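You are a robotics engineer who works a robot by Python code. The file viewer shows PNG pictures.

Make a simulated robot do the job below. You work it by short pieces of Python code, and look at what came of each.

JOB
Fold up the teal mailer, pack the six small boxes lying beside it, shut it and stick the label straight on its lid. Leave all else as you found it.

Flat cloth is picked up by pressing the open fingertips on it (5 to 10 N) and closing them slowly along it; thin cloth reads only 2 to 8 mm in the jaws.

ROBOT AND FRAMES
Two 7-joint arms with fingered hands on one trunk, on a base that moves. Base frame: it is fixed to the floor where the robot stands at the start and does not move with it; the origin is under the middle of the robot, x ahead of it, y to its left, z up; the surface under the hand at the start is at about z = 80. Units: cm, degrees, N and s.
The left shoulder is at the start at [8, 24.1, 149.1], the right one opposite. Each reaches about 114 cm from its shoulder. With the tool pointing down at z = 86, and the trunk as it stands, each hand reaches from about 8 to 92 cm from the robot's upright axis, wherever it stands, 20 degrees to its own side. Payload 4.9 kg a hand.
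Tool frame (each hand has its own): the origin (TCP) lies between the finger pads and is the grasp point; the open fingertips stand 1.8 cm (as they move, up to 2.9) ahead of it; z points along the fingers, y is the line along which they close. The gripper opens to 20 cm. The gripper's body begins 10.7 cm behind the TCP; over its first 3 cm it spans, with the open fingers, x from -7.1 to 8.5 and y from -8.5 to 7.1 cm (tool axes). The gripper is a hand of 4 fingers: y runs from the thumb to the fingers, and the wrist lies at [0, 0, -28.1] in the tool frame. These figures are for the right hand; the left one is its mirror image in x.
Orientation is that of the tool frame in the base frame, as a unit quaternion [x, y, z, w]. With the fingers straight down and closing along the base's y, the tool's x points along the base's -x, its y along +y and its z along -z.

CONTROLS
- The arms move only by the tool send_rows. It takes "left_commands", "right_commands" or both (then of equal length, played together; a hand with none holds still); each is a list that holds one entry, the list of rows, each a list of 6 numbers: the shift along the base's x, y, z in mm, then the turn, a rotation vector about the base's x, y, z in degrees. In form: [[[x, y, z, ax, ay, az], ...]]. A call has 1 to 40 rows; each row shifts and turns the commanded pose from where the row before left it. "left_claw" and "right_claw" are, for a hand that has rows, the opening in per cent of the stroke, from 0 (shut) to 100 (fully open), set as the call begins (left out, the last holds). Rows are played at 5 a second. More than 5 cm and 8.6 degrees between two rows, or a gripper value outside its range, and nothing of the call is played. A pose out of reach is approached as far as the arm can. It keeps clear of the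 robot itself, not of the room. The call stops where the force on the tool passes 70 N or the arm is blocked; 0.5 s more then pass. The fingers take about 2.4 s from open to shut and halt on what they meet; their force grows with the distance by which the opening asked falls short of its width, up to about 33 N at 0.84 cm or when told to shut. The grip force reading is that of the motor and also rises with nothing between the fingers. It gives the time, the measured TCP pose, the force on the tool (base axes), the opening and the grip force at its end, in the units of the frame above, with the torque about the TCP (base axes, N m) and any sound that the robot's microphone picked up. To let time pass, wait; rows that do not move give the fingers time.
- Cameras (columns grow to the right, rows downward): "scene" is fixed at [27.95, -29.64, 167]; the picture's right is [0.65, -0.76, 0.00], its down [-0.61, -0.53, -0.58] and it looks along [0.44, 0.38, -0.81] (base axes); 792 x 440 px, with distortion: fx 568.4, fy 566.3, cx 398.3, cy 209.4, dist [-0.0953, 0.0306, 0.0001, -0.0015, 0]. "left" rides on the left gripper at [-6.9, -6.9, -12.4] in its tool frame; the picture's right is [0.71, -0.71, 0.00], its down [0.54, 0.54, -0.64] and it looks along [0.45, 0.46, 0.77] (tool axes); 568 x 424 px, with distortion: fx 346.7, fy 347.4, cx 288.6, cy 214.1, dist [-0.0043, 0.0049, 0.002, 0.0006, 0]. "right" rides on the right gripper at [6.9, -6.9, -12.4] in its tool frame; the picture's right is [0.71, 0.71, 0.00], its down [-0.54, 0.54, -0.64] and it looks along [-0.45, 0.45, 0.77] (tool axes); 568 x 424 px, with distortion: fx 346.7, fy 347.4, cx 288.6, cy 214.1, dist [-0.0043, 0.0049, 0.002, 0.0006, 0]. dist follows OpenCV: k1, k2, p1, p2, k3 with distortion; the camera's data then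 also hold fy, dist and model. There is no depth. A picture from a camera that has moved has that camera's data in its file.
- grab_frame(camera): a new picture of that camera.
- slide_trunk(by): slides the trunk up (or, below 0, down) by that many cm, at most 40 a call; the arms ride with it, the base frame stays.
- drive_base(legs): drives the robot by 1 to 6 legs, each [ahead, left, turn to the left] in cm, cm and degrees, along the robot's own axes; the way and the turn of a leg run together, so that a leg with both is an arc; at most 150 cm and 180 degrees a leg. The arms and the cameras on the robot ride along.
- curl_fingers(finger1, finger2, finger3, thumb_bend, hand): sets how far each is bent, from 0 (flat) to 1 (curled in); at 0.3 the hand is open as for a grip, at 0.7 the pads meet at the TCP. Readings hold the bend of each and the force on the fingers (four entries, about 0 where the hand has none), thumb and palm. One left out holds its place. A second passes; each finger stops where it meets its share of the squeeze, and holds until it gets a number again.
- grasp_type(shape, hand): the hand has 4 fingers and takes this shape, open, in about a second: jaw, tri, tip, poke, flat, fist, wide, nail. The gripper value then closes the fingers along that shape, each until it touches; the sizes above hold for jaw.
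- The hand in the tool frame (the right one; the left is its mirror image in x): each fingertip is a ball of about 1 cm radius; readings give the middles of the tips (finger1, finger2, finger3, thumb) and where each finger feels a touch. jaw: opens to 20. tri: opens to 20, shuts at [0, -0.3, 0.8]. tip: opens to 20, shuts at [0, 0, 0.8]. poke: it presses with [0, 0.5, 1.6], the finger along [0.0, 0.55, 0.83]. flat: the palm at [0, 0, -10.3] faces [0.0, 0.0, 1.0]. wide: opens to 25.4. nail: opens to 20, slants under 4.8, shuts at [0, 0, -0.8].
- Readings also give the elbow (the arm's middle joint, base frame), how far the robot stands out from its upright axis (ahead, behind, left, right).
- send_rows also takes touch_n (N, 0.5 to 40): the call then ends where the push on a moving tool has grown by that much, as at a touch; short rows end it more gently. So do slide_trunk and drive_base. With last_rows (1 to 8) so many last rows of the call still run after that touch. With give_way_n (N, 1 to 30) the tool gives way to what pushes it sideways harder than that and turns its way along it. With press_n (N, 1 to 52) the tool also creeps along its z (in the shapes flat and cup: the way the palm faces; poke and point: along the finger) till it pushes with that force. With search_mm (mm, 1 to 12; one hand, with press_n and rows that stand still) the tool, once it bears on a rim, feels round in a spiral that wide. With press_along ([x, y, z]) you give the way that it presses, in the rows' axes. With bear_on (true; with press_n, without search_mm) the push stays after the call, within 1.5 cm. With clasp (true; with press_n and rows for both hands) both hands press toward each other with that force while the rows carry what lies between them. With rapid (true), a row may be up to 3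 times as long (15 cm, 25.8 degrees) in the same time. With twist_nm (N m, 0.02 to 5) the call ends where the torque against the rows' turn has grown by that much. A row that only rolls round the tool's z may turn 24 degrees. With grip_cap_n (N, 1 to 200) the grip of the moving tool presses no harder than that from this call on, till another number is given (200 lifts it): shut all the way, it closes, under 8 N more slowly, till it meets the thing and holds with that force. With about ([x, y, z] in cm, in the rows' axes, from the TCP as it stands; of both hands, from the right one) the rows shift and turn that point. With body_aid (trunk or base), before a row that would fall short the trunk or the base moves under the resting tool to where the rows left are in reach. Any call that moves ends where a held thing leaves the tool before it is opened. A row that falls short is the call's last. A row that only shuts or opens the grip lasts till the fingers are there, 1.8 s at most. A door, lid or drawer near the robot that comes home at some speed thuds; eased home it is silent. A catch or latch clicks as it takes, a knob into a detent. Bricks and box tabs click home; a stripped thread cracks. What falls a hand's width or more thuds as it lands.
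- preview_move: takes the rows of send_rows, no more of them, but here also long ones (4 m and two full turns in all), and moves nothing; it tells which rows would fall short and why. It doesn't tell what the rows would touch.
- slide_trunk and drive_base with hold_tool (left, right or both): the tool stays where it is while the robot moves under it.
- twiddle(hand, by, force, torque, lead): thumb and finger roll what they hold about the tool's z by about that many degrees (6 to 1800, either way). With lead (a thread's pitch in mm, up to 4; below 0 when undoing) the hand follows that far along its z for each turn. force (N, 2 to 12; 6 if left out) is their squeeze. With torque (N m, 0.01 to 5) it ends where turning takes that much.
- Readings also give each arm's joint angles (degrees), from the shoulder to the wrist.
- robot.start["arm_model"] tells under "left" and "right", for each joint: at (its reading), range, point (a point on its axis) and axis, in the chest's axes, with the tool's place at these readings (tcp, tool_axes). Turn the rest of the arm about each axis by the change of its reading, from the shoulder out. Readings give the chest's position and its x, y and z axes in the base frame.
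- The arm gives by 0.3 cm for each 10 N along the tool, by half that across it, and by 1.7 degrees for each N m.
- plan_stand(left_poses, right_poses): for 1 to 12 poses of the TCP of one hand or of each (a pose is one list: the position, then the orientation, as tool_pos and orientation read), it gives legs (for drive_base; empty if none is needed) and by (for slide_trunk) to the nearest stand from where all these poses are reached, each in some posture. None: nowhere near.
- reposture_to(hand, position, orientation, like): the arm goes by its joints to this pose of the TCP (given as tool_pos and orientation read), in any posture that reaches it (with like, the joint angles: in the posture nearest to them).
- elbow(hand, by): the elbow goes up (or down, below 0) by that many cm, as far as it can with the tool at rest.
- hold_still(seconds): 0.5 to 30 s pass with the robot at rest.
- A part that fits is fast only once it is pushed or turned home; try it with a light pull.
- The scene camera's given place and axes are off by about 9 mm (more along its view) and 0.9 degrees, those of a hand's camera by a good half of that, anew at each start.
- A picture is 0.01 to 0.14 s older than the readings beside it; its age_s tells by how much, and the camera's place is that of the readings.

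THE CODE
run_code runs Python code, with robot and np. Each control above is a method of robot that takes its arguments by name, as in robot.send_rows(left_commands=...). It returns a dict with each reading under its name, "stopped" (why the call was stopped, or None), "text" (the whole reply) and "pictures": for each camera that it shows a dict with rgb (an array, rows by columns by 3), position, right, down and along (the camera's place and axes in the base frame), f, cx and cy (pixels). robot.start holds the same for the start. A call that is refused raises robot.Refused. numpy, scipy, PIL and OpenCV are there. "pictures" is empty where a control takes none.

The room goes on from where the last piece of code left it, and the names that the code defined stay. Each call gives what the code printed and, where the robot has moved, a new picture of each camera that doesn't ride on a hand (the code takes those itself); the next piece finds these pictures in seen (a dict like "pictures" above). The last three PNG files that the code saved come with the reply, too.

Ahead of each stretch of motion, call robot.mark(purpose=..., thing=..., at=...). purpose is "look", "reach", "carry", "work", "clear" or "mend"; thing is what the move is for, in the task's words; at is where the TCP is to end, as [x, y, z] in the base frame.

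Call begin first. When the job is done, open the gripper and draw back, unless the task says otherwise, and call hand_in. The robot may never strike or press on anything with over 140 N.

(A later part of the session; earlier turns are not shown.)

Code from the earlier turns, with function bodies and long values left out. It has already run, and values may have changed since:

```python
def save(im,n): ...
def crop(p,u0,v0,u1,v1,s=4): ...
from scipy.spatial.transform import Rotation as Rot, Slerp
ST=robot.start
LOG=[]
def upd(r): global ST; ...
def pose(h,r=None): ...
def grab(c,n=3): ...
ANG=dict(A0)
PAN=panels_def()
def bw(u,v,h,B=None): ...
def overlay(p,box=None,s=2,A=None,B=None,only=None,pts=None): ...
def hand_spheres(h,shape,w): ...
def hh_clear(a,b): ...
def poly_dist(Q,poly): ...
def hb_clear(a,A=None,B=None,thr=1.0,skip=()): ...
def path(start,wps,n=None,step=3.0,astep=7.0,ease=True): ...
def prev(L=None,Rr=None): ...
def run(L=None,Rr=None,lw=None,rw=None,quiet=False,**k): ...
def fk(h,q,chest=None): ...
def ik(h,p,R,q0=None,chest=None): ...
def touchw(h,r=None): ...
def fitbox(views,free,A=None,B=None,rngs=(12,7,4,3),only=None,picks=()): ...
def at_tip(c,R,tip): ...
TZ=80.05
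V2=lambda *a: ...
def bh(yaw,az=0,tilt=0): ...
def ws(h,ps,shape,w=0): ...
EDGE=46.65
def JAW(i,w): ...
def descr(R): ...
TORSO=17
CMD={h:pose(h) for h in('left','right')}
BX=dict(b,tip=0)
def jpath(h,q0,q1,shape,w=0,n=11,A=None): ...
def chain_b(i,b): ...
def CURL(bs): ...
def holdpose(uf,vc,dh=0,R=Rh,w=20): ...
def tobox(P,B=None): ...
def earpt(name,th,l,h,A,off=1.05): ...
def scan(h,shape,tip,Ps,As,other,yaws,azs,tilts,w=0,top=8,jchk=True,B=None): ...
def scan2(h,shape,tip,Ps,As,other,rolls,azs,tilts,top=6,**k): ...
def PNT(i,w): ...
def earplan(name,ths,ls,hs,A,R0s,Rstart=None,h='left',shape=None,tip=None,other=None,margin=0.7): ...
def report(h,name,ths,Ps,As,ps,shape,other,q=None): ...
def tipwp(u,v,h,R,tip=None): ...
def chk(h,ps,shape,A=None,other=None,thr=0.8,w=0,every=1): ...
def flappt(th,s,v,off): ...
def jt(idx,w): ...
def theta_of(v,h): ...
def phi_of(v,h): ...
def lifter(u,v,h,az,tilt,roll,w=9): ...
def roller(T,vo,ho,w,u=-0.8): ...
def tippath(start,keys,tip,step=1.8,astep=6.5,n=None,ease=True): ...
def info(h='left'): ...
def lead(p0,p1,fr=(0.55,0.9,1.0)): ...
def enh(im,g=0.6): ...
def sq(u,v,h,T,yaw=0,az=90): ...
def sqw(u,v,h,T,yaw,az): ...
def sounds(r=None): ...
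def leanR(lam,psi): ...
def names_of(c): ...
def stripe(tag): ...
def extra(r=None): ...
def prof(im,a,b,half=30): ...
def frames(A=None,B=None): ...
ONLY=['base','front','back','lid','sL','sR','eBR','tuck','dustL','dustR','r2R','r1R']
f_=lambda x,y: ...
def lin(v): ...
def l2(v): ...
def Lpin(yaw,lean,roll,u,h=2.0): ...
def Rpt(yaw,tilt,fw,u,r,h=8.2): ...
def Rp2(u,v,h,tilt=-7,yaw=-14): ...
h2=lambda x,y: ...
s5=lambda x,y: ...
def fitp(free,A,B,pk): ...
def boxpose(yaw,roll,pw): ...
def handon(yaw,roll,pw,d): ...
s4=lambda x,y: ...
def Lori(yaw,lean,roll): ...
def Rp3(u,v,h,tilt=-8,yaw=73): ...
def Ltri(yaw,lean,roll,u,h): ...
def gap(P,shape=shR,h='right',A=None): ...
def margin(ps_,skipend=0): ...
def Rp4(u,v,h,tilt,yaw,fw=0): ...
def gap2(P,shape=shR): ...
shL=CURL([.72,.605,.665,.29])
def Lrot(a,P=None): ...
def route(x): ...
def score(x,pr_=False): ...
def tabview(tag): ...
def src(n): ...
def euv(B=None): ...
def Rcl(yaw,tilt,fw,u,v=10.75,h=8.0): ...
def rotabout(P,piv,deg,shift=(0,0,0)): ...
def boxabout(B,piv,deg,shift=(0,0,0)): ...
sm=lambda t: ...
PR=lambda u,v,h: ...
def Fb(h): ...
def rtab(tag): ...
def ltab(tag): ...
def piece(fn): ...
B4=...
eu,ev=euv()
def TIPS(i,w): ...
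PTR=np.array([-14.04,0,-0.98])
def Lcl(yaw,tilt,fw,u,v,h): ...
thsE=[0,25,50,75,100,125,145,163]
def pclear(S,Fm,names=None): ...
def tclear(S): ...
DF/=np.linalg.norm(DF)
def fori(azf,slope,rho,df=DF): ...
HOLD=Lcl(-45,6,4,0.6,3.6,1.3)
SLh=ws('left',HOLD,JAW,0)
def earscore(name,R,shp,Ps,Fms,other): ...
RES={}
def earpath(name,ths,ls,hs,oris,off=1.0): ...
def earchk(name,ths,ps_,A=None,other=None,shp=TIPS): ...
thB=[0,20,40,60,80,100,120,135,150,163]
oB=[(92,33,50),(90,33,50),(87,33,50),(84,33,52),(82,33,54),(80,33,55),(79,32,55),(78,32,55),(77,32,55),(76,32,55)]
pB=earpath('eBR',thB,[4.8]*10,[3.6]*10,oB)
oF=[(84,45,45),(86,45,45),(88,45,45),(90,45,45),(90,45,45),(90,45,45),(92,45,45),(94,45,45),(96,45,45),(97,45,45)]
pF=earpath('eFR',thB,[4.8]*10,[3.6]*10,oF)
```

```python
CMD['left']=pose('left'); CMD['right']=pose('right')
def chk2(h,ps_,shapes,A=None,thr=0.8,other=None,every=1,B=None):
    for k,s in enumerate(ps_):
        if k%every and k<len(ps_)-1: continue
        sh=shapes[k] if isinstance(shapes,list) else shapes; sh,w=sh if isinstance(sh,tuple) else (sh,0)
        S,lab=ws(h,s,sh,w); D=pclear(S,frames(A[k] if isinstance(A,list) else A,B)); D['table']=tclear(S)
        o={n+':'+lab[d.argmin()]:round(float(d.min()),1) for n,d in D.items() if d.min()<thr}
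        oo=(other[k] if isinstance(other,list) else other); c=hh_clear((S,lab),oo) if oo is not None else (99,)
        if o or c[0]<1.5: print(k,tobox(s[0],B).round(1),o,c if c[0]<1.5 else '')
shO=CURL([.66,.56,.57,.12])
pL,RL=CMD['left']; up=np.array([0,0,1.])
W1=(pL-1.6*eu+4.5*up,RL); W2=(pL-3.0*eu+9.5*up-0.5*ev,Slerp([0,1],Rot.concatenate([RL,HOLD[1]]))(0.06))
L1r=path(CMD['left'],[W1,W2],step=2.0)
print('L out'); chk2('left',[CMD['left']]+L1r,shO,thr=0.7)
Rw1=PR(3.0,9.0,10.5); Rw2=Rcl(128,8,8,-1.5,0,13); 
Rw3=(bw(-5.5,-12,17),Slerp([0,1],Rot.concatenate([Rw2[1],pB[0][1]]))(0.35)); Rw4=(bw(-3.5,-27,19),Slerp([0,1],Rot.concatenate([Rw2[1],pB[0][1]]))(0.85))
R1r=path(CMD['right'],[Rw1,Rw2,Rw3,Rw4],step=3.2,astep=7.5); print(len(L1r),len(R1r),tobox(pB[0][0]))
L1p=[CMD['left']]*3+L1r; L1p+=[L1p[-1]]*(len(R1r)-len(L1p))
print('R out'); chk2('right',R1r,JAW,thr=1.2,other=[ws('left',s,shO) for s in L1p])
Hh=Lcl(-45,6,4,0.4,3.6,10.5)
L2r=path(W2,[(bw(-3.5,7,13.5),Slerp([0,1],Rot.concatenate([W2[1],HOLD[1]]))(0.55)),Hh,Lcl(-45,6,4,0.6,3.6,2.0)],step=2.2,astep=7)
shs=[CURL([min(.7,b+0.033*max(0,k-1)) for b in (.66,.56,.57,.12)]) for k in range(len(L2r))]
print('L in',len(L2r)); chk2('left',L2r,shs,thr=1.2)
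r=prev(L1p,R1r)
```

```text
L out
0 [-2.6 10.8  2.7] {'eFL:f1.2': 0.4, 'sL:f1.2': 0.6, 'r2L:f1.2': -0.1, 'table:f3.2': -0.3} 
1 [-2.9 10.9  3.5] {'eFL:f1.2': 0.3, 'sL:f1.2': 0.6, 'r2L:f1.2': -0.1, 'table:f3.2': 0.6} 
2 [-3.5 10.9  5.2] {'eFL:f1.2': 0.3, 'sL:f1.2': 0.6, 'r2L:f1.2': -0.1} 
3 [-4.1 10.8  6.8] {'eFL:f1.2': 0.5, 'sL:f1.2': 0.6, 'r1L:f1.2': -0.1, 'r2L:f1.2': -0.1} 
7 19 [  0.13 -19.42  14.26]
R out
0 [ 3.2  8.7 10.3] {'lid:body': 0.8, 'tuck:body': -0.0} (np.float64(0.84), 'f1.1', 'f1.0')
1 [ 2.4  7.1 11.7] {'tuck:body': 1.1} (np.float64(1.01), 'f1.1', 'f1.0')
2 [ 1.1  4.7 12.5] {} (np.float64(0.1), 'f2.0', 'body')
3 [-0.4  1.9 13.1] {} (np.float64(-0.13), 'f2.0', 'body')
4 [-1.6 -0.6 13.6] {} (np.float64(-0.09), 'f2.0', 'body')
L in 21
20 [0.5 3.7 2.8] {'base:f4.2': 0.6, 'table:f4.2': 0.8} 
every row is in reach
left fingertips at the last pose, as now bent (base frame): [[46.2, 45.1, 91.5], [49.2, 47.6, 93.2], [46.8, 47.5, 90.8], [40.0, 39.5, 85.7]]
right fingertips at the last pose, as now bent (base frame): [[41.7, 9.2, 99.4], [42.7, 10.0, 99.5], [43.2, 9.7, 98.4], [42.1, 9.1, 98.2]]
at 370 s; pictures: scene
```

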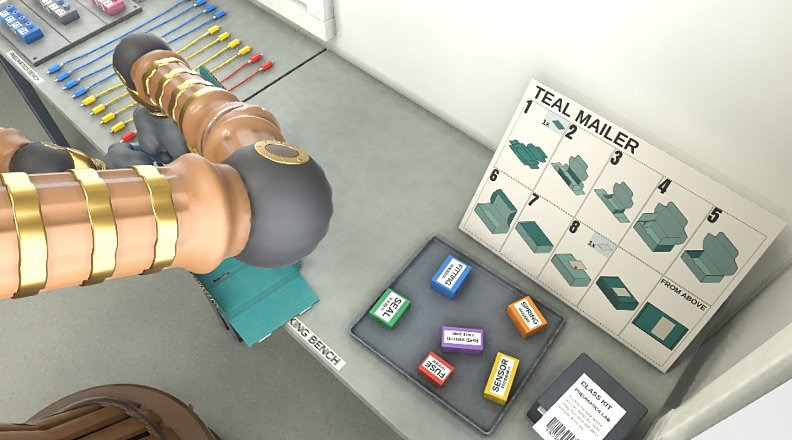

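```python
shO=CURL([.61,.56,.61,.12])
W1=(pL-1.6*eu+4.5*up+0.4*ev,RL); W2=(pL-3.0*eu+9.5*up+0.3*ev,Slerp([0,1],Rot.concatenate([RL,HOLD[1]]))(0.06))
L1r=path(CMD['left'],[W1,W2],step=2.0)
Rw1=PR(2.9,8.5,9.8); Rw2=Rcl(130,12,3,2.2,1,11.5); Rw2b=Rcl(125,14,6,-1.5,-4.5,13.5)
Rw3=(bw(-5.5,-13,17),Slerp([0,1],Rot.concatenate([Rw2b[1],pB[0][1]]))(0.35)); Rw4=(bw(-3.5,-27,19),Slerp([0,1],Rot.concatenate([Rw2b[1],pB[0][1]]))(0.85))
R1r=path(CMD['right'],[Rw1,Rw2,Rw2b,Rw3,Rw4],step=3.2,astep=7.5)
L1p=[CMD['left']]*5+L1r; L1p+=[L1p[-1]]*(len(R1r)-len(L1p))
print('L out'); chk2('left',[CMD['left']]+L1r,shO,thr=0.7)
print('R out'); chk2('right',R1r,JAW,thr=1.0,other=[ws('left',s,shO) for s in L1p])
ok=min(hh_clear(ws('right',a,JAW,0),ws('left',b,shO))[0] for a,b in zip(R1r,L1p))>0.6
print(ok)
if ok:
    robot.mark(purpose='clear',thing='left inner wall of the teal mailer',at=W2[0].round(1).tolist())
    r=upd(robot.curl_fingers(hand='left',finger1=.61,finger2=.56,finger3=.61,thumb_bend=.12)); info('left'); extra()
    CMD['left']=pose('left') if r['stopped'] else CMD['left']
    save(ltab('pinch open'),'a.png'); save(overlay(grab('left'),s=2),'b.png')
```

```text
L out
0 [-2.6 10.8  2.7] {'sL:f3.2': 0.5, 'table:f3.2': 0.0} 
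1 [-2.9 11.   3.5] {'sL:f3.2': 0.6, 'r2L:f1.2': 0.6} 
2 [-3.5 11.1  5.2] {'r2L:f1.2': 0.5} 
3 [-4.1 11.2  6.8] {'r1L:f1.2': 0.4, 'r2L:f1.2': 0.4} 
R out
0 [3.  8.3 9.9] {'lid:body': 0.7, 'tuck:body': 0.1} (np.float64(-0.15), 'f1.1', 'f1.0')
1 [ 2.6  6.  11. ] {'tuck:body': 0.5} (np.float64(0.49), 'f1.1', 'f1.0')
2 [ 2.5  3.1 11.5] {'tuck:body': 0.5} (np.float64(1.19), 'f2.1', 'f1.0')
3 [ 2.2  0.4 12.1] {'tuck:body': 0.7} 
5 [-0.9 -4.2 13.7] {'dustR:f4.0': 0.9} 
False
at 370 s; pictures: none, as the robot has not moved
```

```python
SLn=ws('left',CMD['left'],shL)
chk2('right',R1r,JAW,thr=0.6,other=SLn)
robot.mark(purpose='reach',thing='right back ear of the teal mailer',at=pB[0][0].round(1).tolist())
r=run(Rr=R1r,quiet=True); info('right')
if not r['stopped']:
    r=upd(robot.curl_fingers(hand='right',finger3=0.0)); print(ST['right_fingertips'],ST['right_bend'])
    robot.mark(purpose='clear',thing='left inner wall of the teal mailer',at=W2[0].round(1).tolist())
    r=upd(robot.curl_fingers(hand='left',finger1=.61,finger2=.56,finger3=.61,thumb_bend=.12)); info('left'); extra()
save(ltab('pinch open'),'a.png'); save(overlay(grab('left'),s=2),'b.png'); save(overlay(grab('scene'),(100,30,400,360),s=3),'c.png')
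```

```text
0 [3.  8.3 9.9] {'tuck:body': 0.1} 
1 [ 2.6  6.  11. ] {'tuck:body': 0.5} (np.float64(1.33), 'f2.0', 'body')
2 [ 2.5  3.1 11.5] {'tuck:body': 0.5} 
375.2 stop None w 0.02 F [0.0, 0.5, 0.5] ff [0.0, 0.0, 0.0, 0.0, 0.1, 0.0] tips [[-4.61, -26.81, 19.25], [-3.76, -25.91, 19.4], [-3.21, -26.04, 18.16], [-4.19, -26.85, 18.0]] | other [-0.4, -0.3, 2.1] [5.3, 0.1, 7.5, 0.0, 0.0, 0.1]
[[0.9, 0.18, 0.68], [-0.36, 0.56, 0.83], [-8.59, 0.02, 1.68], [0.03, -0.58, 0.69]] [0.7, 0.71, 0.38, 0.7]
378.7 stop None w 12.57 F [0.6, -2.2, 5.2] ff [0.0, 0.0, 5.2, 0.0, 0.0, 0.0] tips [[-0.34, 8.19, 2.75], [-0.09, 13.83, 4.51], [-3.81, 12.69, 1.21], [-9.72, -0.04, -3.6]] | other [0.6, 0.3, -0.9] [0.1, 0.0, 0.1, 0.1, 0.0, 0.0]
   extra: []
at 379 s; pictures: scene, a.png, b.png, c.png
```

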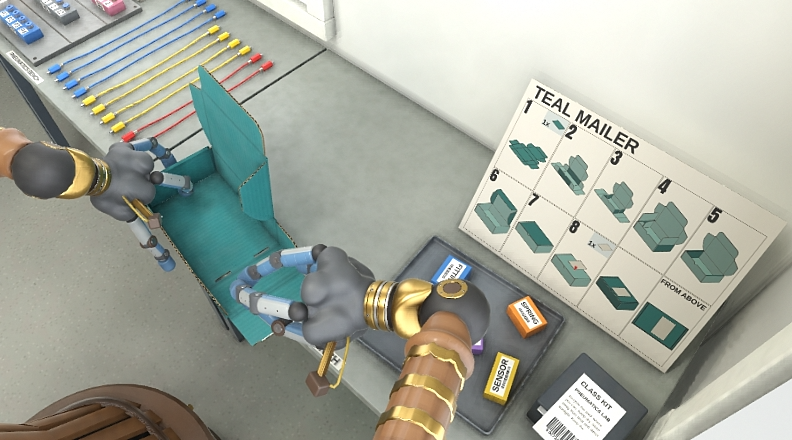

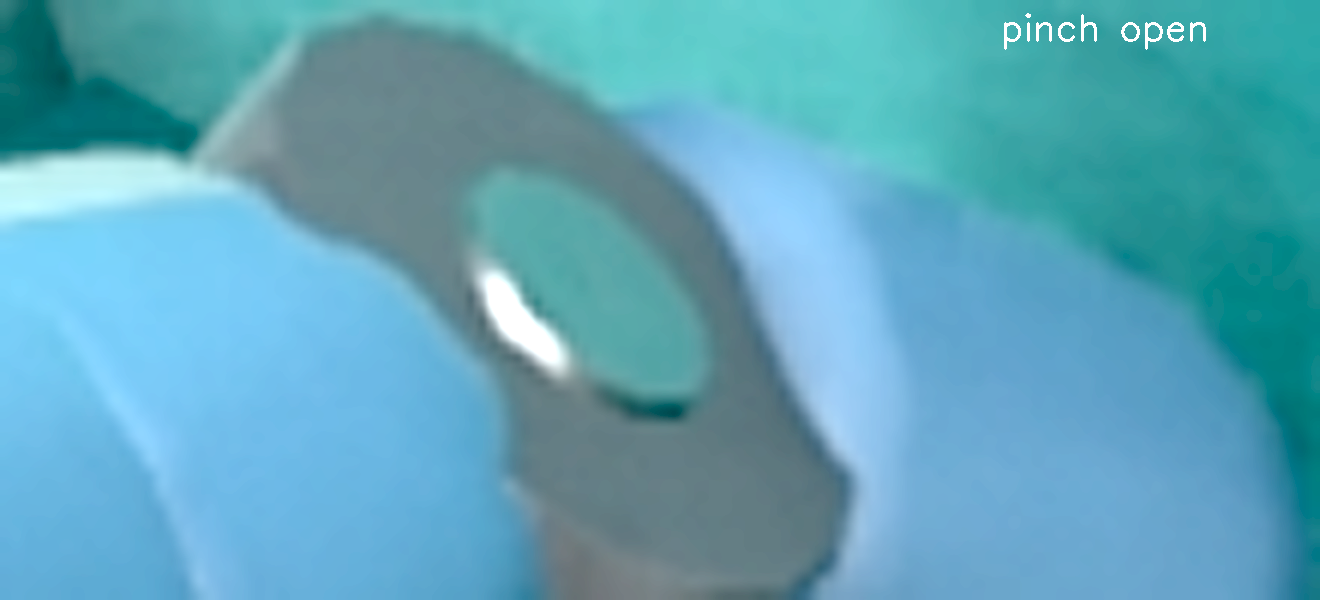

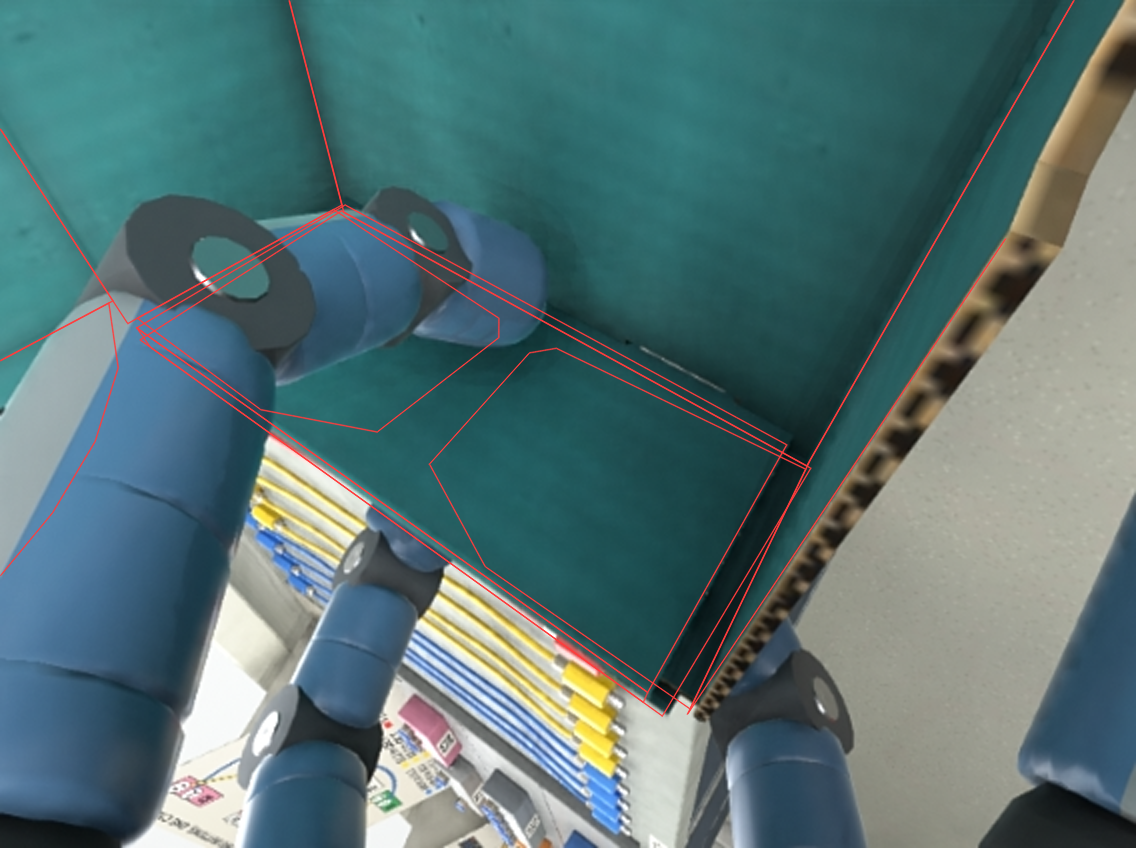

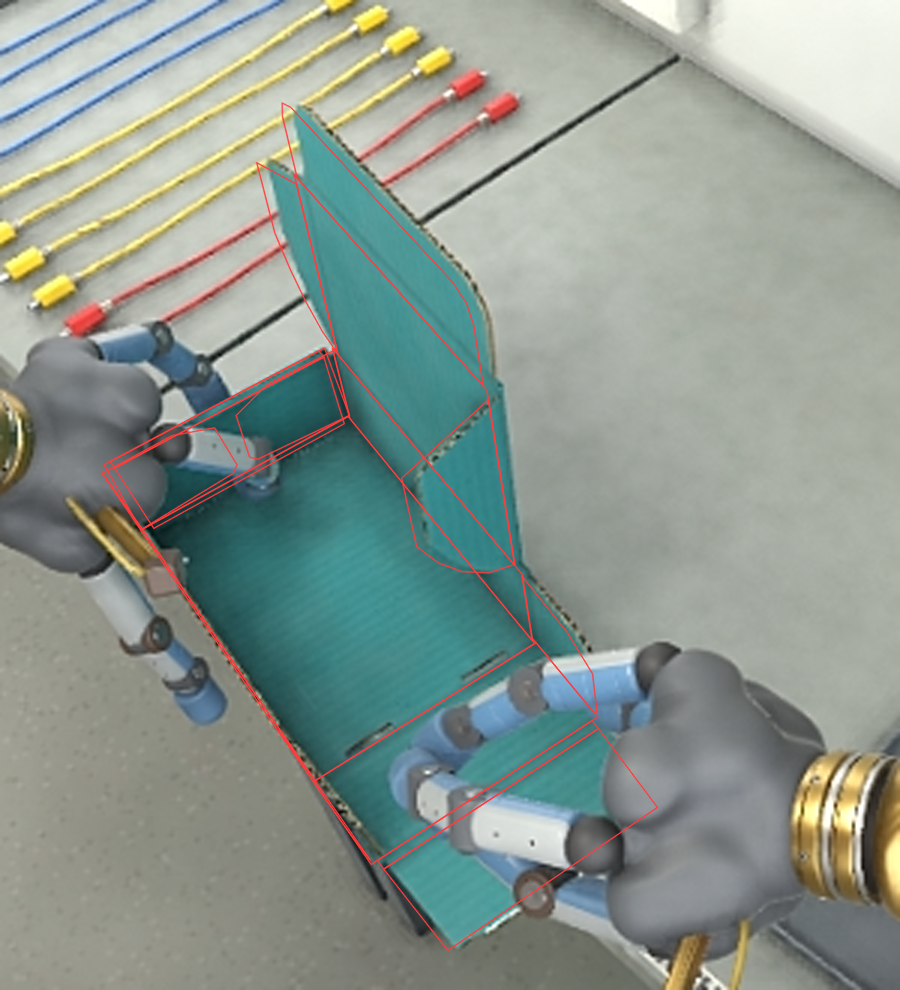

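```python
ps=grab('scene'); pl=grab('left'); pr=grab('right')
A4,B4=fitbox([ps,pl,pr],['x','y','yaw','front','back','lid','dustR','eBR','eFR'],ANG,BX,rngs=(8,6,4,3),only=ONLY+['eFR'])
BX.update(x=B4['x'],y=B4['y'],yaw=B4['yaw']); ANG.update({k:A4[k] for k in('front','back','lid','dustR')}); eu,ev=euv()
CMD['left']=pose('left'); pL,RL=CMD['left']; HOLD=Lcl(-45,6,4,0.6,3.6,1.3)
W1=(pL-1.6*eu+4.5*up+0.5*ev,RL); W2=(pL-3.0*eu+9.5*up+0.3*ev,Slerp([0,1],Rot.concatenate([RL,HOLD[1]]))(0.06))
L1r=path(CMD['left'],[W1,W2],step=2.0)
L2r=path(W2,[(bw(-3.5,7,13.5),Slerp([0,1],Rot.concatenate([W2[1],HOLD[1]]))(0.55)),Lcl(-45,6,4,0.4,3.6,10.5),Lcl(-45,6,4,0.6,3.6,2.0)],step=2.2,astep=7)
shs=[CURL([min(.7,b+0.033*max(0,k-1)) for b in (.61,.56,.61,.12)]) for k in range(len(L2r))]
print('L in'); chk2('left',L2r,shs,thr=1.2)
shP=CURL([.7,.7,0,.7]); PTR=np.array([-14.04,0,-0.98])
RB0=fori(92,33,50); keys=[at_tip(bw(9.5,-19,11),RB0,PTR),at_tip(bw(10.8,-17.0,8.0),RB0,PTR),at_tip(bw(10.3,-16.2,3.7),RB0,PTR)]
R2r=tippath(CMD['right'],keys,PTR,n=len(L1r)+len(L2r)-4)
print('R'); chk2('right',R2r,shP,thr=1.2)
R2r+=[R2r[-1]]*4
robot.mark(purpose='reach',thing='base of the teal mailer',at=HOLD[0].round(1).tolist())
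r=run(L1r,R2r[:len(L1r)],quiet=True); info('left'); print(ST['right_fingertips'])
if not r['stopped']:
    r=run(L2r,R2r[len(L1r):],lw=0,quiet=True); info('left'); print(ST['left_bend'],ST['right_fingertips'])
save(overlay(grab('right'),s=2),'a.png'); save(overlay(grab('left'),s=2),'b.png'); save(overlay(grab('scene'),(100,30,400,360),s=3),'c.png')
```

```text
{'x': (50.91, 0.07), 'y': (34.76, 0.04), 'yaw': (-9.36, 0.19), 'front': (84.38, 0.53), 'back': (87.13, 1.35), 'lid': (-3.02, 1.62), 'dustR': (104.68, 105.5), 'eBR': (-3.61, 2.37), 'eFR': (3.81, 0.4)} [93, 0, 59] med 0.6
L in
20 [0.5 3.7 2.8] {'base:f4.2': 0.6, 'table:f4.2': 0.8} 
R
380.6 stop None w 13.32 F [0.0, 0.5, -0.1] ff [0.0, 0.0, 0.0, 0.0, 0.0, 0.0] tips [[-3.32, 8.93, 12.21], [-3.0, 14.1, 13.76], [-7.36, 13.56, 10.73], [-14.16, 1.38, 5.74]] | other [-0.1, -0.2, 0.2] [0.0, 0.0, 0.1, 0.0, 0.0, 0.0]
[[0.88, 0.24, 0.71], [-0.36, 0.56, 0.83], [-13.97, 0.04, -0.98], [0.03, -0.61, 0.78]]
385.3 stop None w 0.28 F [-0.4, 1.4, 2.3] ff [0.0, 0.1, 0.1, 0.0, 4.0, 0.0] tips [[-0.24, 3.29, 1.69], [1.36, 2.99, 1.58], [1.1, 4.63, 1.68], [-0.68, 5.12, 1.47]] | other [-1.3, -0.9, 1.0] [0.0, 0.1, 0.0, 0.0, 0.0, 0.0]
[0.7, 0.68, 0.7, 0.67] [[0.88, 0.24, 0.71], [-0.36, 0.56, 0.83], [-13.97, 0.04, -0.98], [0.03, -0.61, 0.78]]
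at 385 s; pictures: scene, a.png, b.png, c.png
```

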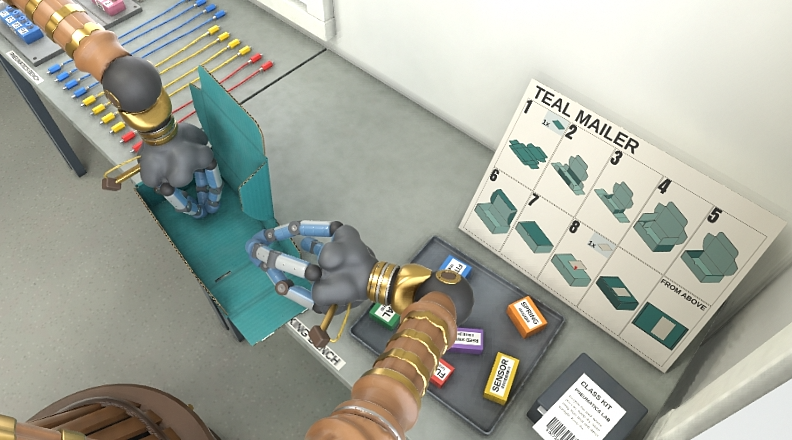

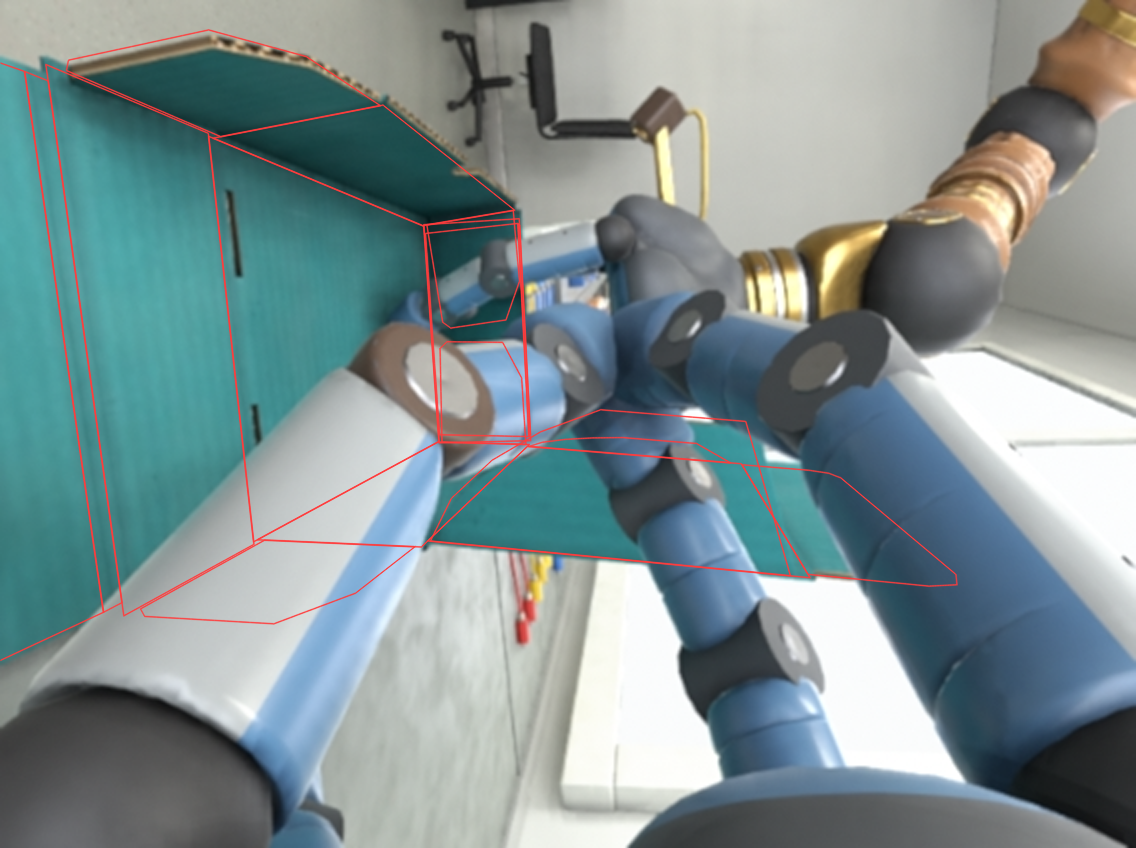

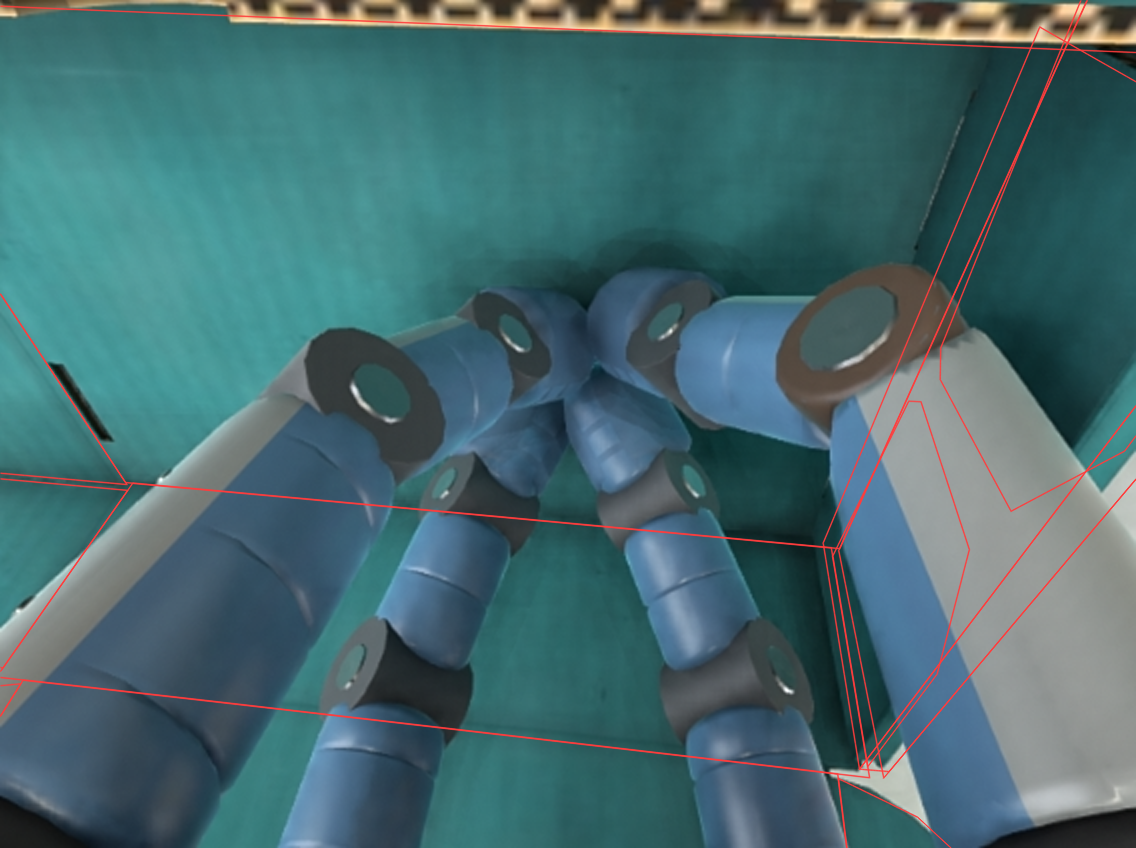

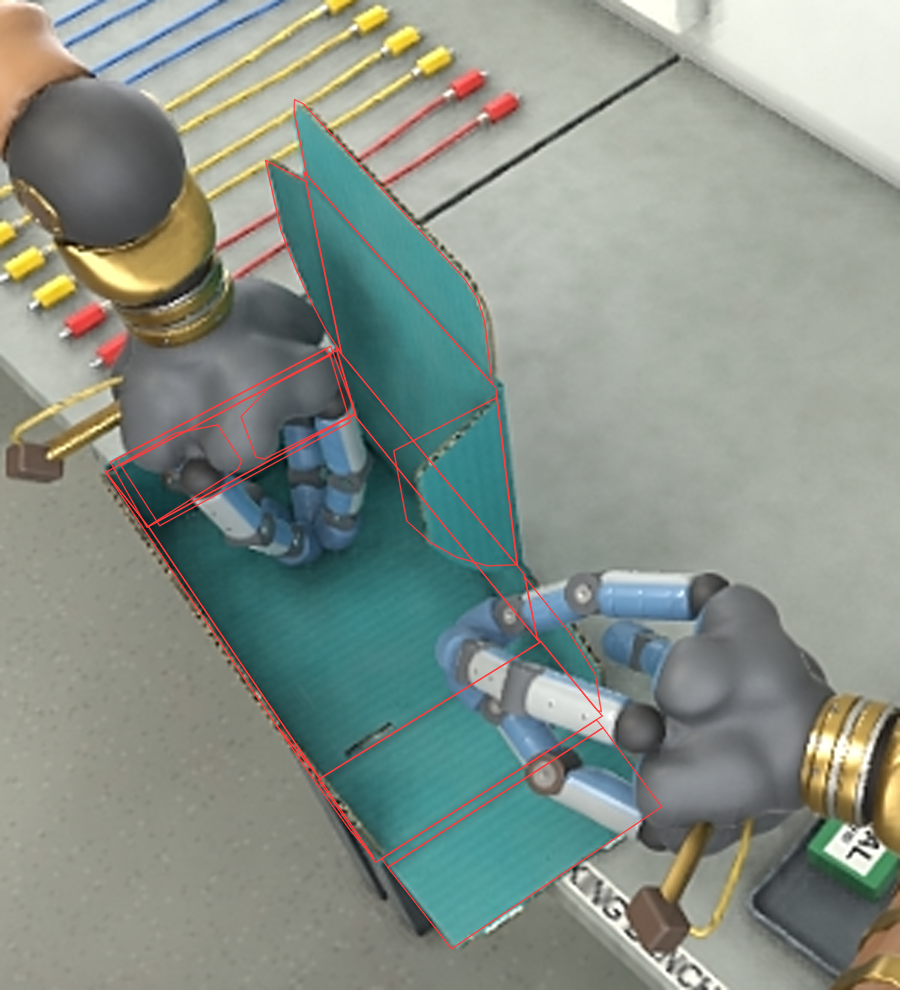

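```python
ANG.update(dustR=80); print(touchw('left') if 'left_touch' in ST else None, tobox(touchw('left')) if 0 else '')
pB=earpath('eBR',thB,[4.8]*10,[3.6]*10,oB)
robot.mark(purpose='work',thing='base of the teal mailer',at=HOLD[0].round(1).tolist())
r=run([CMD['left']]*5,press_n=16,press_along=[0,0,-1],bear_on=True,quiet=True); info('left'); print(ST.get('left_touch'))
arcB=tippath(CMD['right'],pB[:-1],PTR,step=1.1,astep=5); print(len(arcB))
robot.mark(purpose='work',thing='right back ear of the teal mailer',at=pB[-1][0].round(1).tolist())
r=run(Rr=arcB,quiet=True); info('right'); print(ST['right_fingertips'],tobox(pB[-2][0]+pB[-2][1].apply(PTR)))
ps=grab('scene'); pl=grab('left'); pr=grab('right')
At=dict(ANG,eBR=145)
save(overlay(pr,s=2,A=At),'a.png'); save(overlay(pl,s=2,A=At),'b.png'); save(overlay(ps,(100,30,400,360),s=3,A=At),'c.png')
```

```text
[None, None, None, [51.52, 39.86, 80.68]] 
386.4 stop None w 0.0 F [-0.8, 2.6, 13.1] ff [0.1, 0.0, 0.0, 0.1, 0.1, 0.0] tips [[0.21, 3.21, 1.46], [1.4, 2.99, 1.35], [1.23, 4.2, 1.45], [0.01, 4.41, 1.42]] | other [-0.3, -0.1, -0.8] [0.0, 0.1, 0.0, 0.0, 0.1, 0.0]
None
16
390.8 stop None w 0.02 F [-0.4, -0.9, -0.6] ff [0.0, 0.0, 0.6, 0.0, 0.0, 0.0] tips [[-6.36, -8.46, 14.36], [-5.35, -8.04, 13.68], [4.34, -7.22, 4.48], [-6.37, -8.5, 13.16]] | other [-1.7, 1.5, 14.5] [0.0, 0.0, 0.0, 0.0, 0.0, 0.0]
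[[0.88, 0.24, 0.71], [-0.36, 0.56, 0.83], [-13.65, 0.86, -0.77], [0.03, -0.61, 0.78]] [ 4.31 -7.59  3.6 ]
at 392 s; pictures: scene, a.png, b.png, c.png
```

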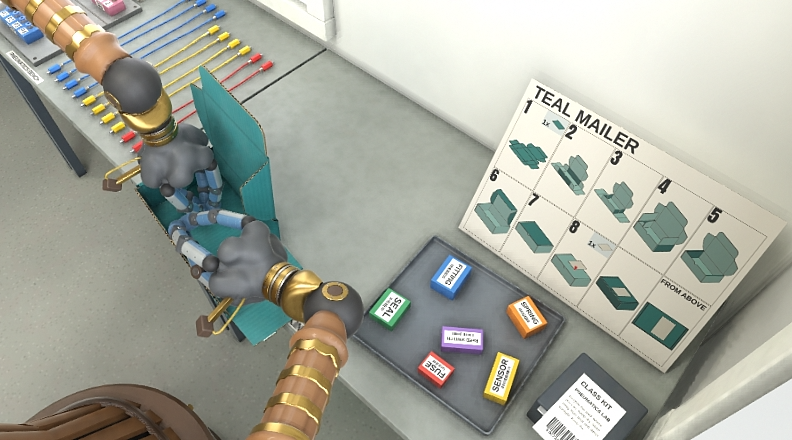

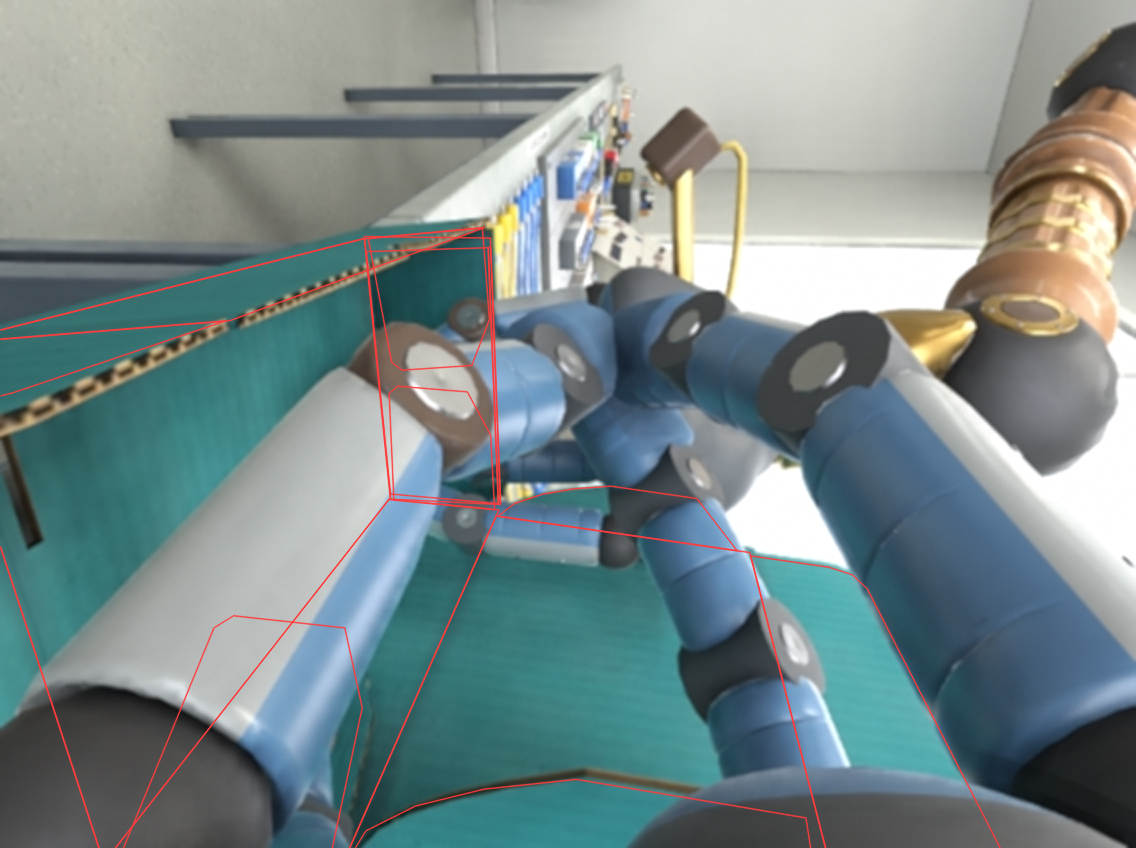

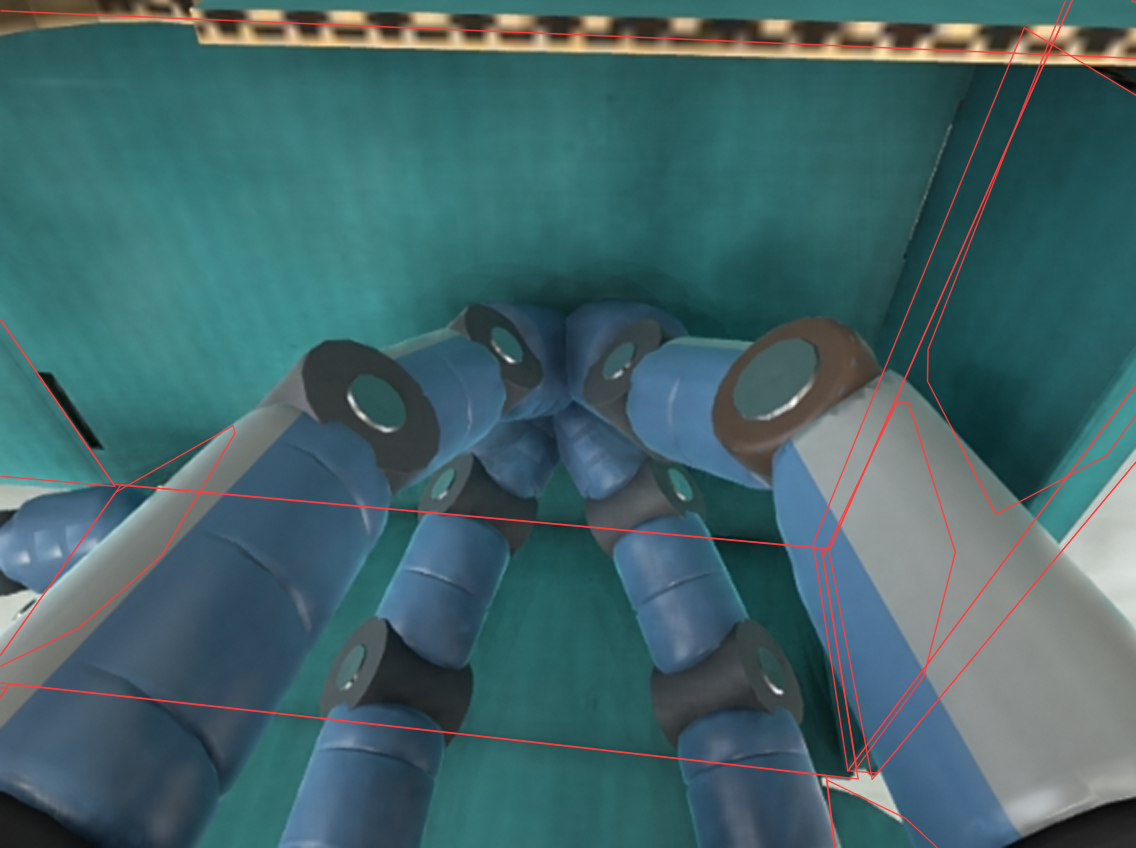

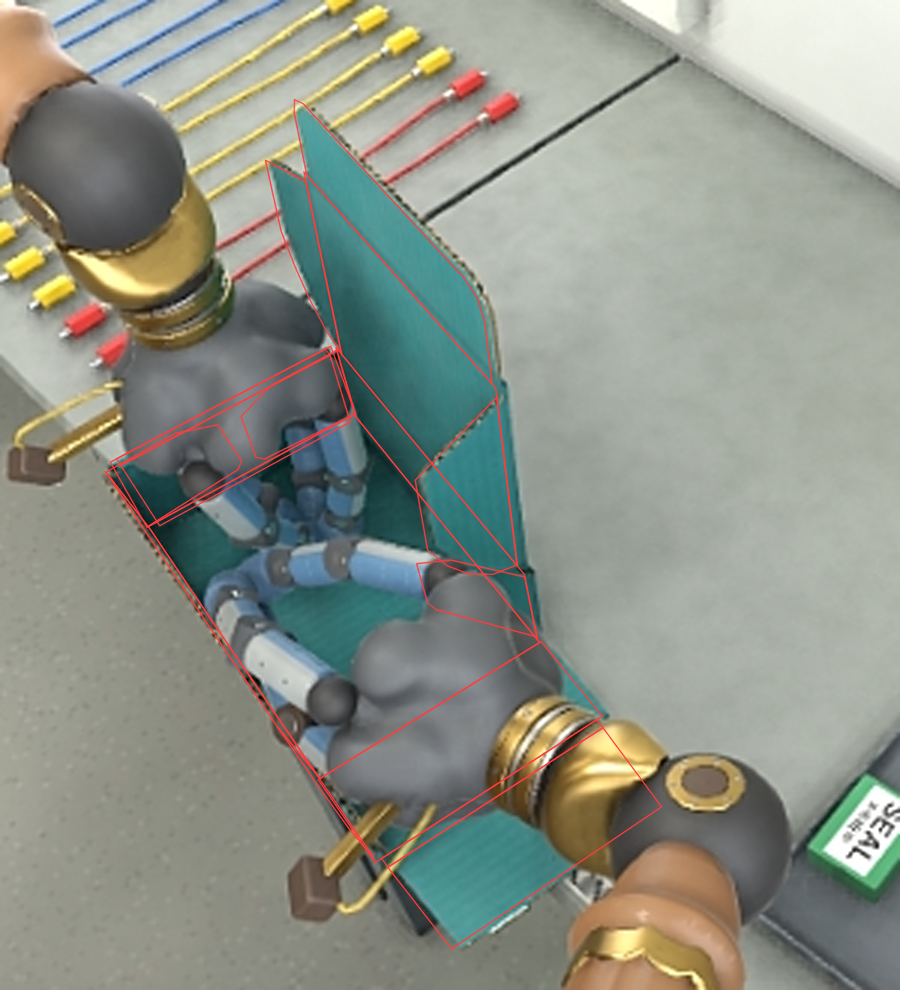

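```python
pr=grab('right',5); pl=grab('left',5)
save(enh(crop(pr,120,280,260,424,6),0.7),'a.png'); save(overlay(pr,(120,280,260,424),s=6,A=dict(ANG,eBR=152,back=85),only=['eBR','back']),'b.png'); save(enh(crop(pl,0,200,120,360,6),0.7),'c.png')
```

```text
at 392 s; pictures: a.png, b.png, c.png
```

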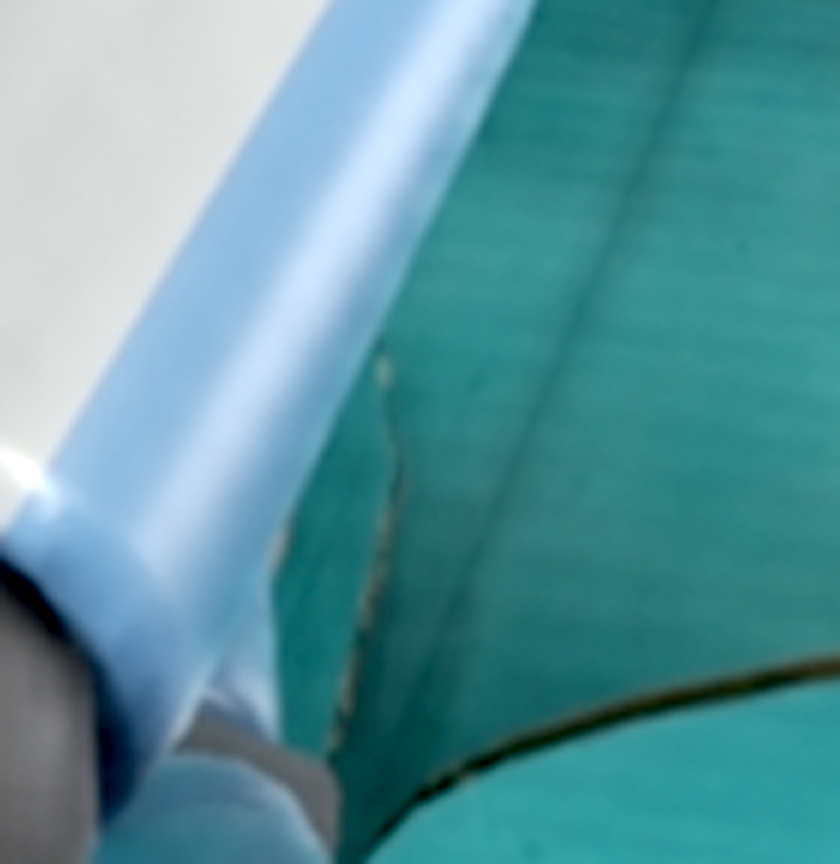

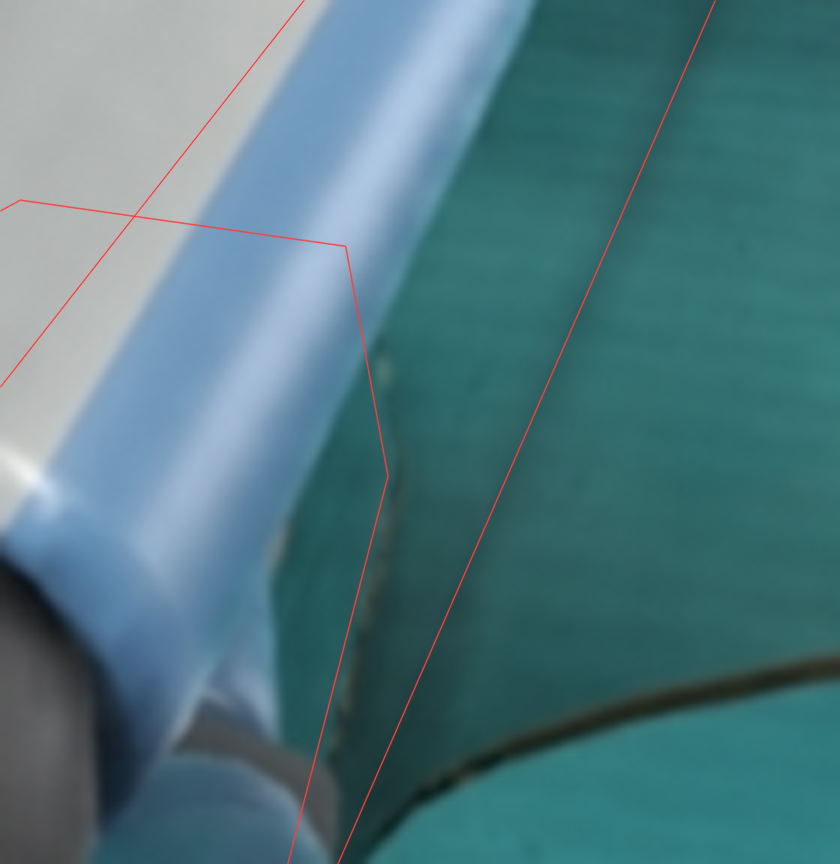

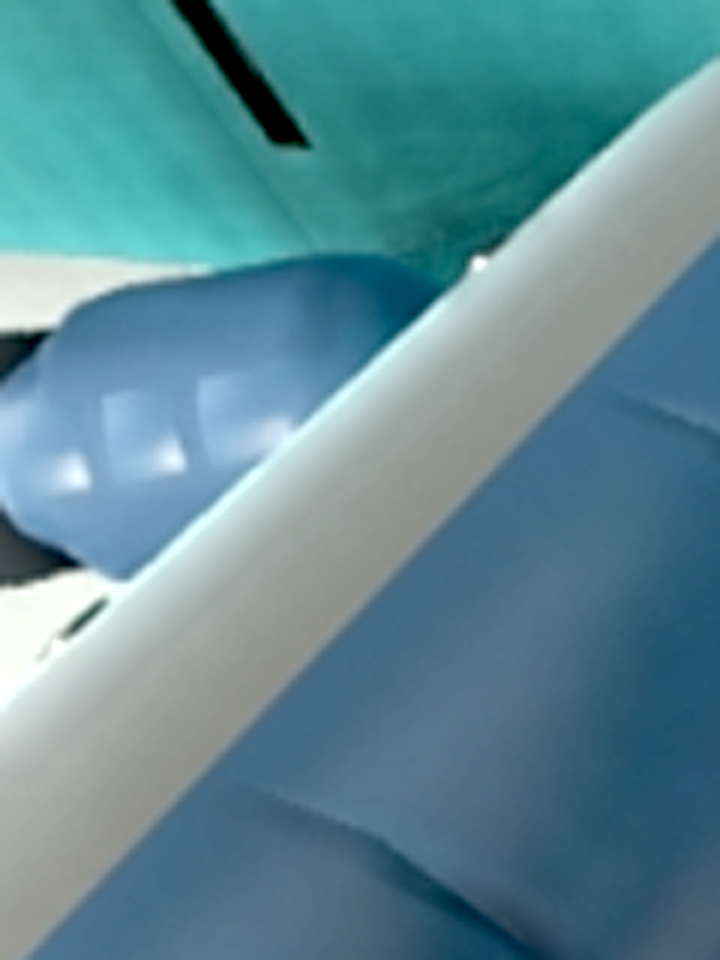

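```python
p,R=CMD['right']; last=[(p+(0.55*eu+0.15*ev-0.1*up),R),(p+(1.1*eu+0.25*ev-0.2*up),R),(p+(1.35*eu+0.3*ev-0.2*up),R),(p+(1.35*eu+0.3*ev-0.2*up),R)]
oF=[(84,45,45),(86,45,45),(88,45,45),(90,45,45),(90,45,45),(90,45,45),(92,45,45),(94,45,45),(96,45,45),(97,45,45)]
pF=earpath('eFR',thB,[4.8]*10,[3.6]*10,oF)
RF0=fori(*oF[0]); Rmid=fori(80,38,50)
keys=[at_tip(bw(3.3,-8.0,4.2),R,PTR),at_tip(bw(1.8,-8.8,8.0),R,PTR),at_tip(bw(-3.5,-12.5,9.6),Rmid,PTR),at_tip(bw(-9.8,-16.0,9.0),RF0,PTR),at_tip(bw(-10.9,-16.4,6.5),RF0,PTR),at_tip(bw(-10.6,-16.2,3.7),RF0,PTR)]
tr=tippath(last[-1],keys,PTR,step=2.0,astep=6)
SLh=ws('left',pose('left'),JAW,0)
chk2('right',tr[3:],shP,A=dict(ANG,eBR=89),thr=0.9,other=SLh)
robot.mark(purpose='work',thing='right back ear of the teal mailer',at=last[-1][0].round(1).tolist())
r=run(Rr=last,quiet=True); info('right'); pr0=grab('right',1)
save(overlay(pr0,(120,280,260,424),s=6,A=dict(ANG,eBR=165,back=85),only=['eBR','back']),'b.png')
if not r['stopped']:
    robot.mark(purpose='reach',thing='right front ear of the teal mailer',at=tr[-1][0].round(1).tolist())
    r=run(Rr=tr,quiet=True); info('right'); print(ST['right_fingertips'])
ps=grab('scene'); pl=grab('left'); pr=grab('right')
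At=dict(ANG,eBR=89)
save(overlay(pr,s=2,A=At),'a.png'); save(overlay(ps,(100,30,400,360),s=3,A=At),'c.png')
```

```text
393.2 stop None w 0.02 F [-0.5, 0.5, 0.6] ff [0.1, 0.0, 0.5, 0.1, 0.1, 0.0] tips [[-5.15, -8.26, 14.13], [-4.15, -7.84, 13.45], [5.31, -7.02, 4.24], [-5.16, -8.3, 12.93]] | other [-0.8, 2.4, 15.8] [0.0, 0.0, 0.0, 0.1, 0.0, 0.0]
397.0 stop None w 0.02 F [-0.3, 0.1, 0.7] ff [0.1, 0.0, 0.0, 0.0, 0.0, 0.0] tips [[-19.29, -14.92, 15.88], [-18.42, -14.65, 14.97], [-10.73, -16.26, 3.61], [-19.5, -15.2, 14.72]] | other [-1.6, 2.8, 14.7] [0.0, 0.0, 0.0, 0.1, 0.0, 0.1]
[[0.88, 0.24, 0.71], [-0.36, 0.56, 0.83], [-14.04, 0.03, -1.01], [0.03, -0.61, 0.78]]
at 397 s; pictures: scene, b.png, a.png, c.png
```

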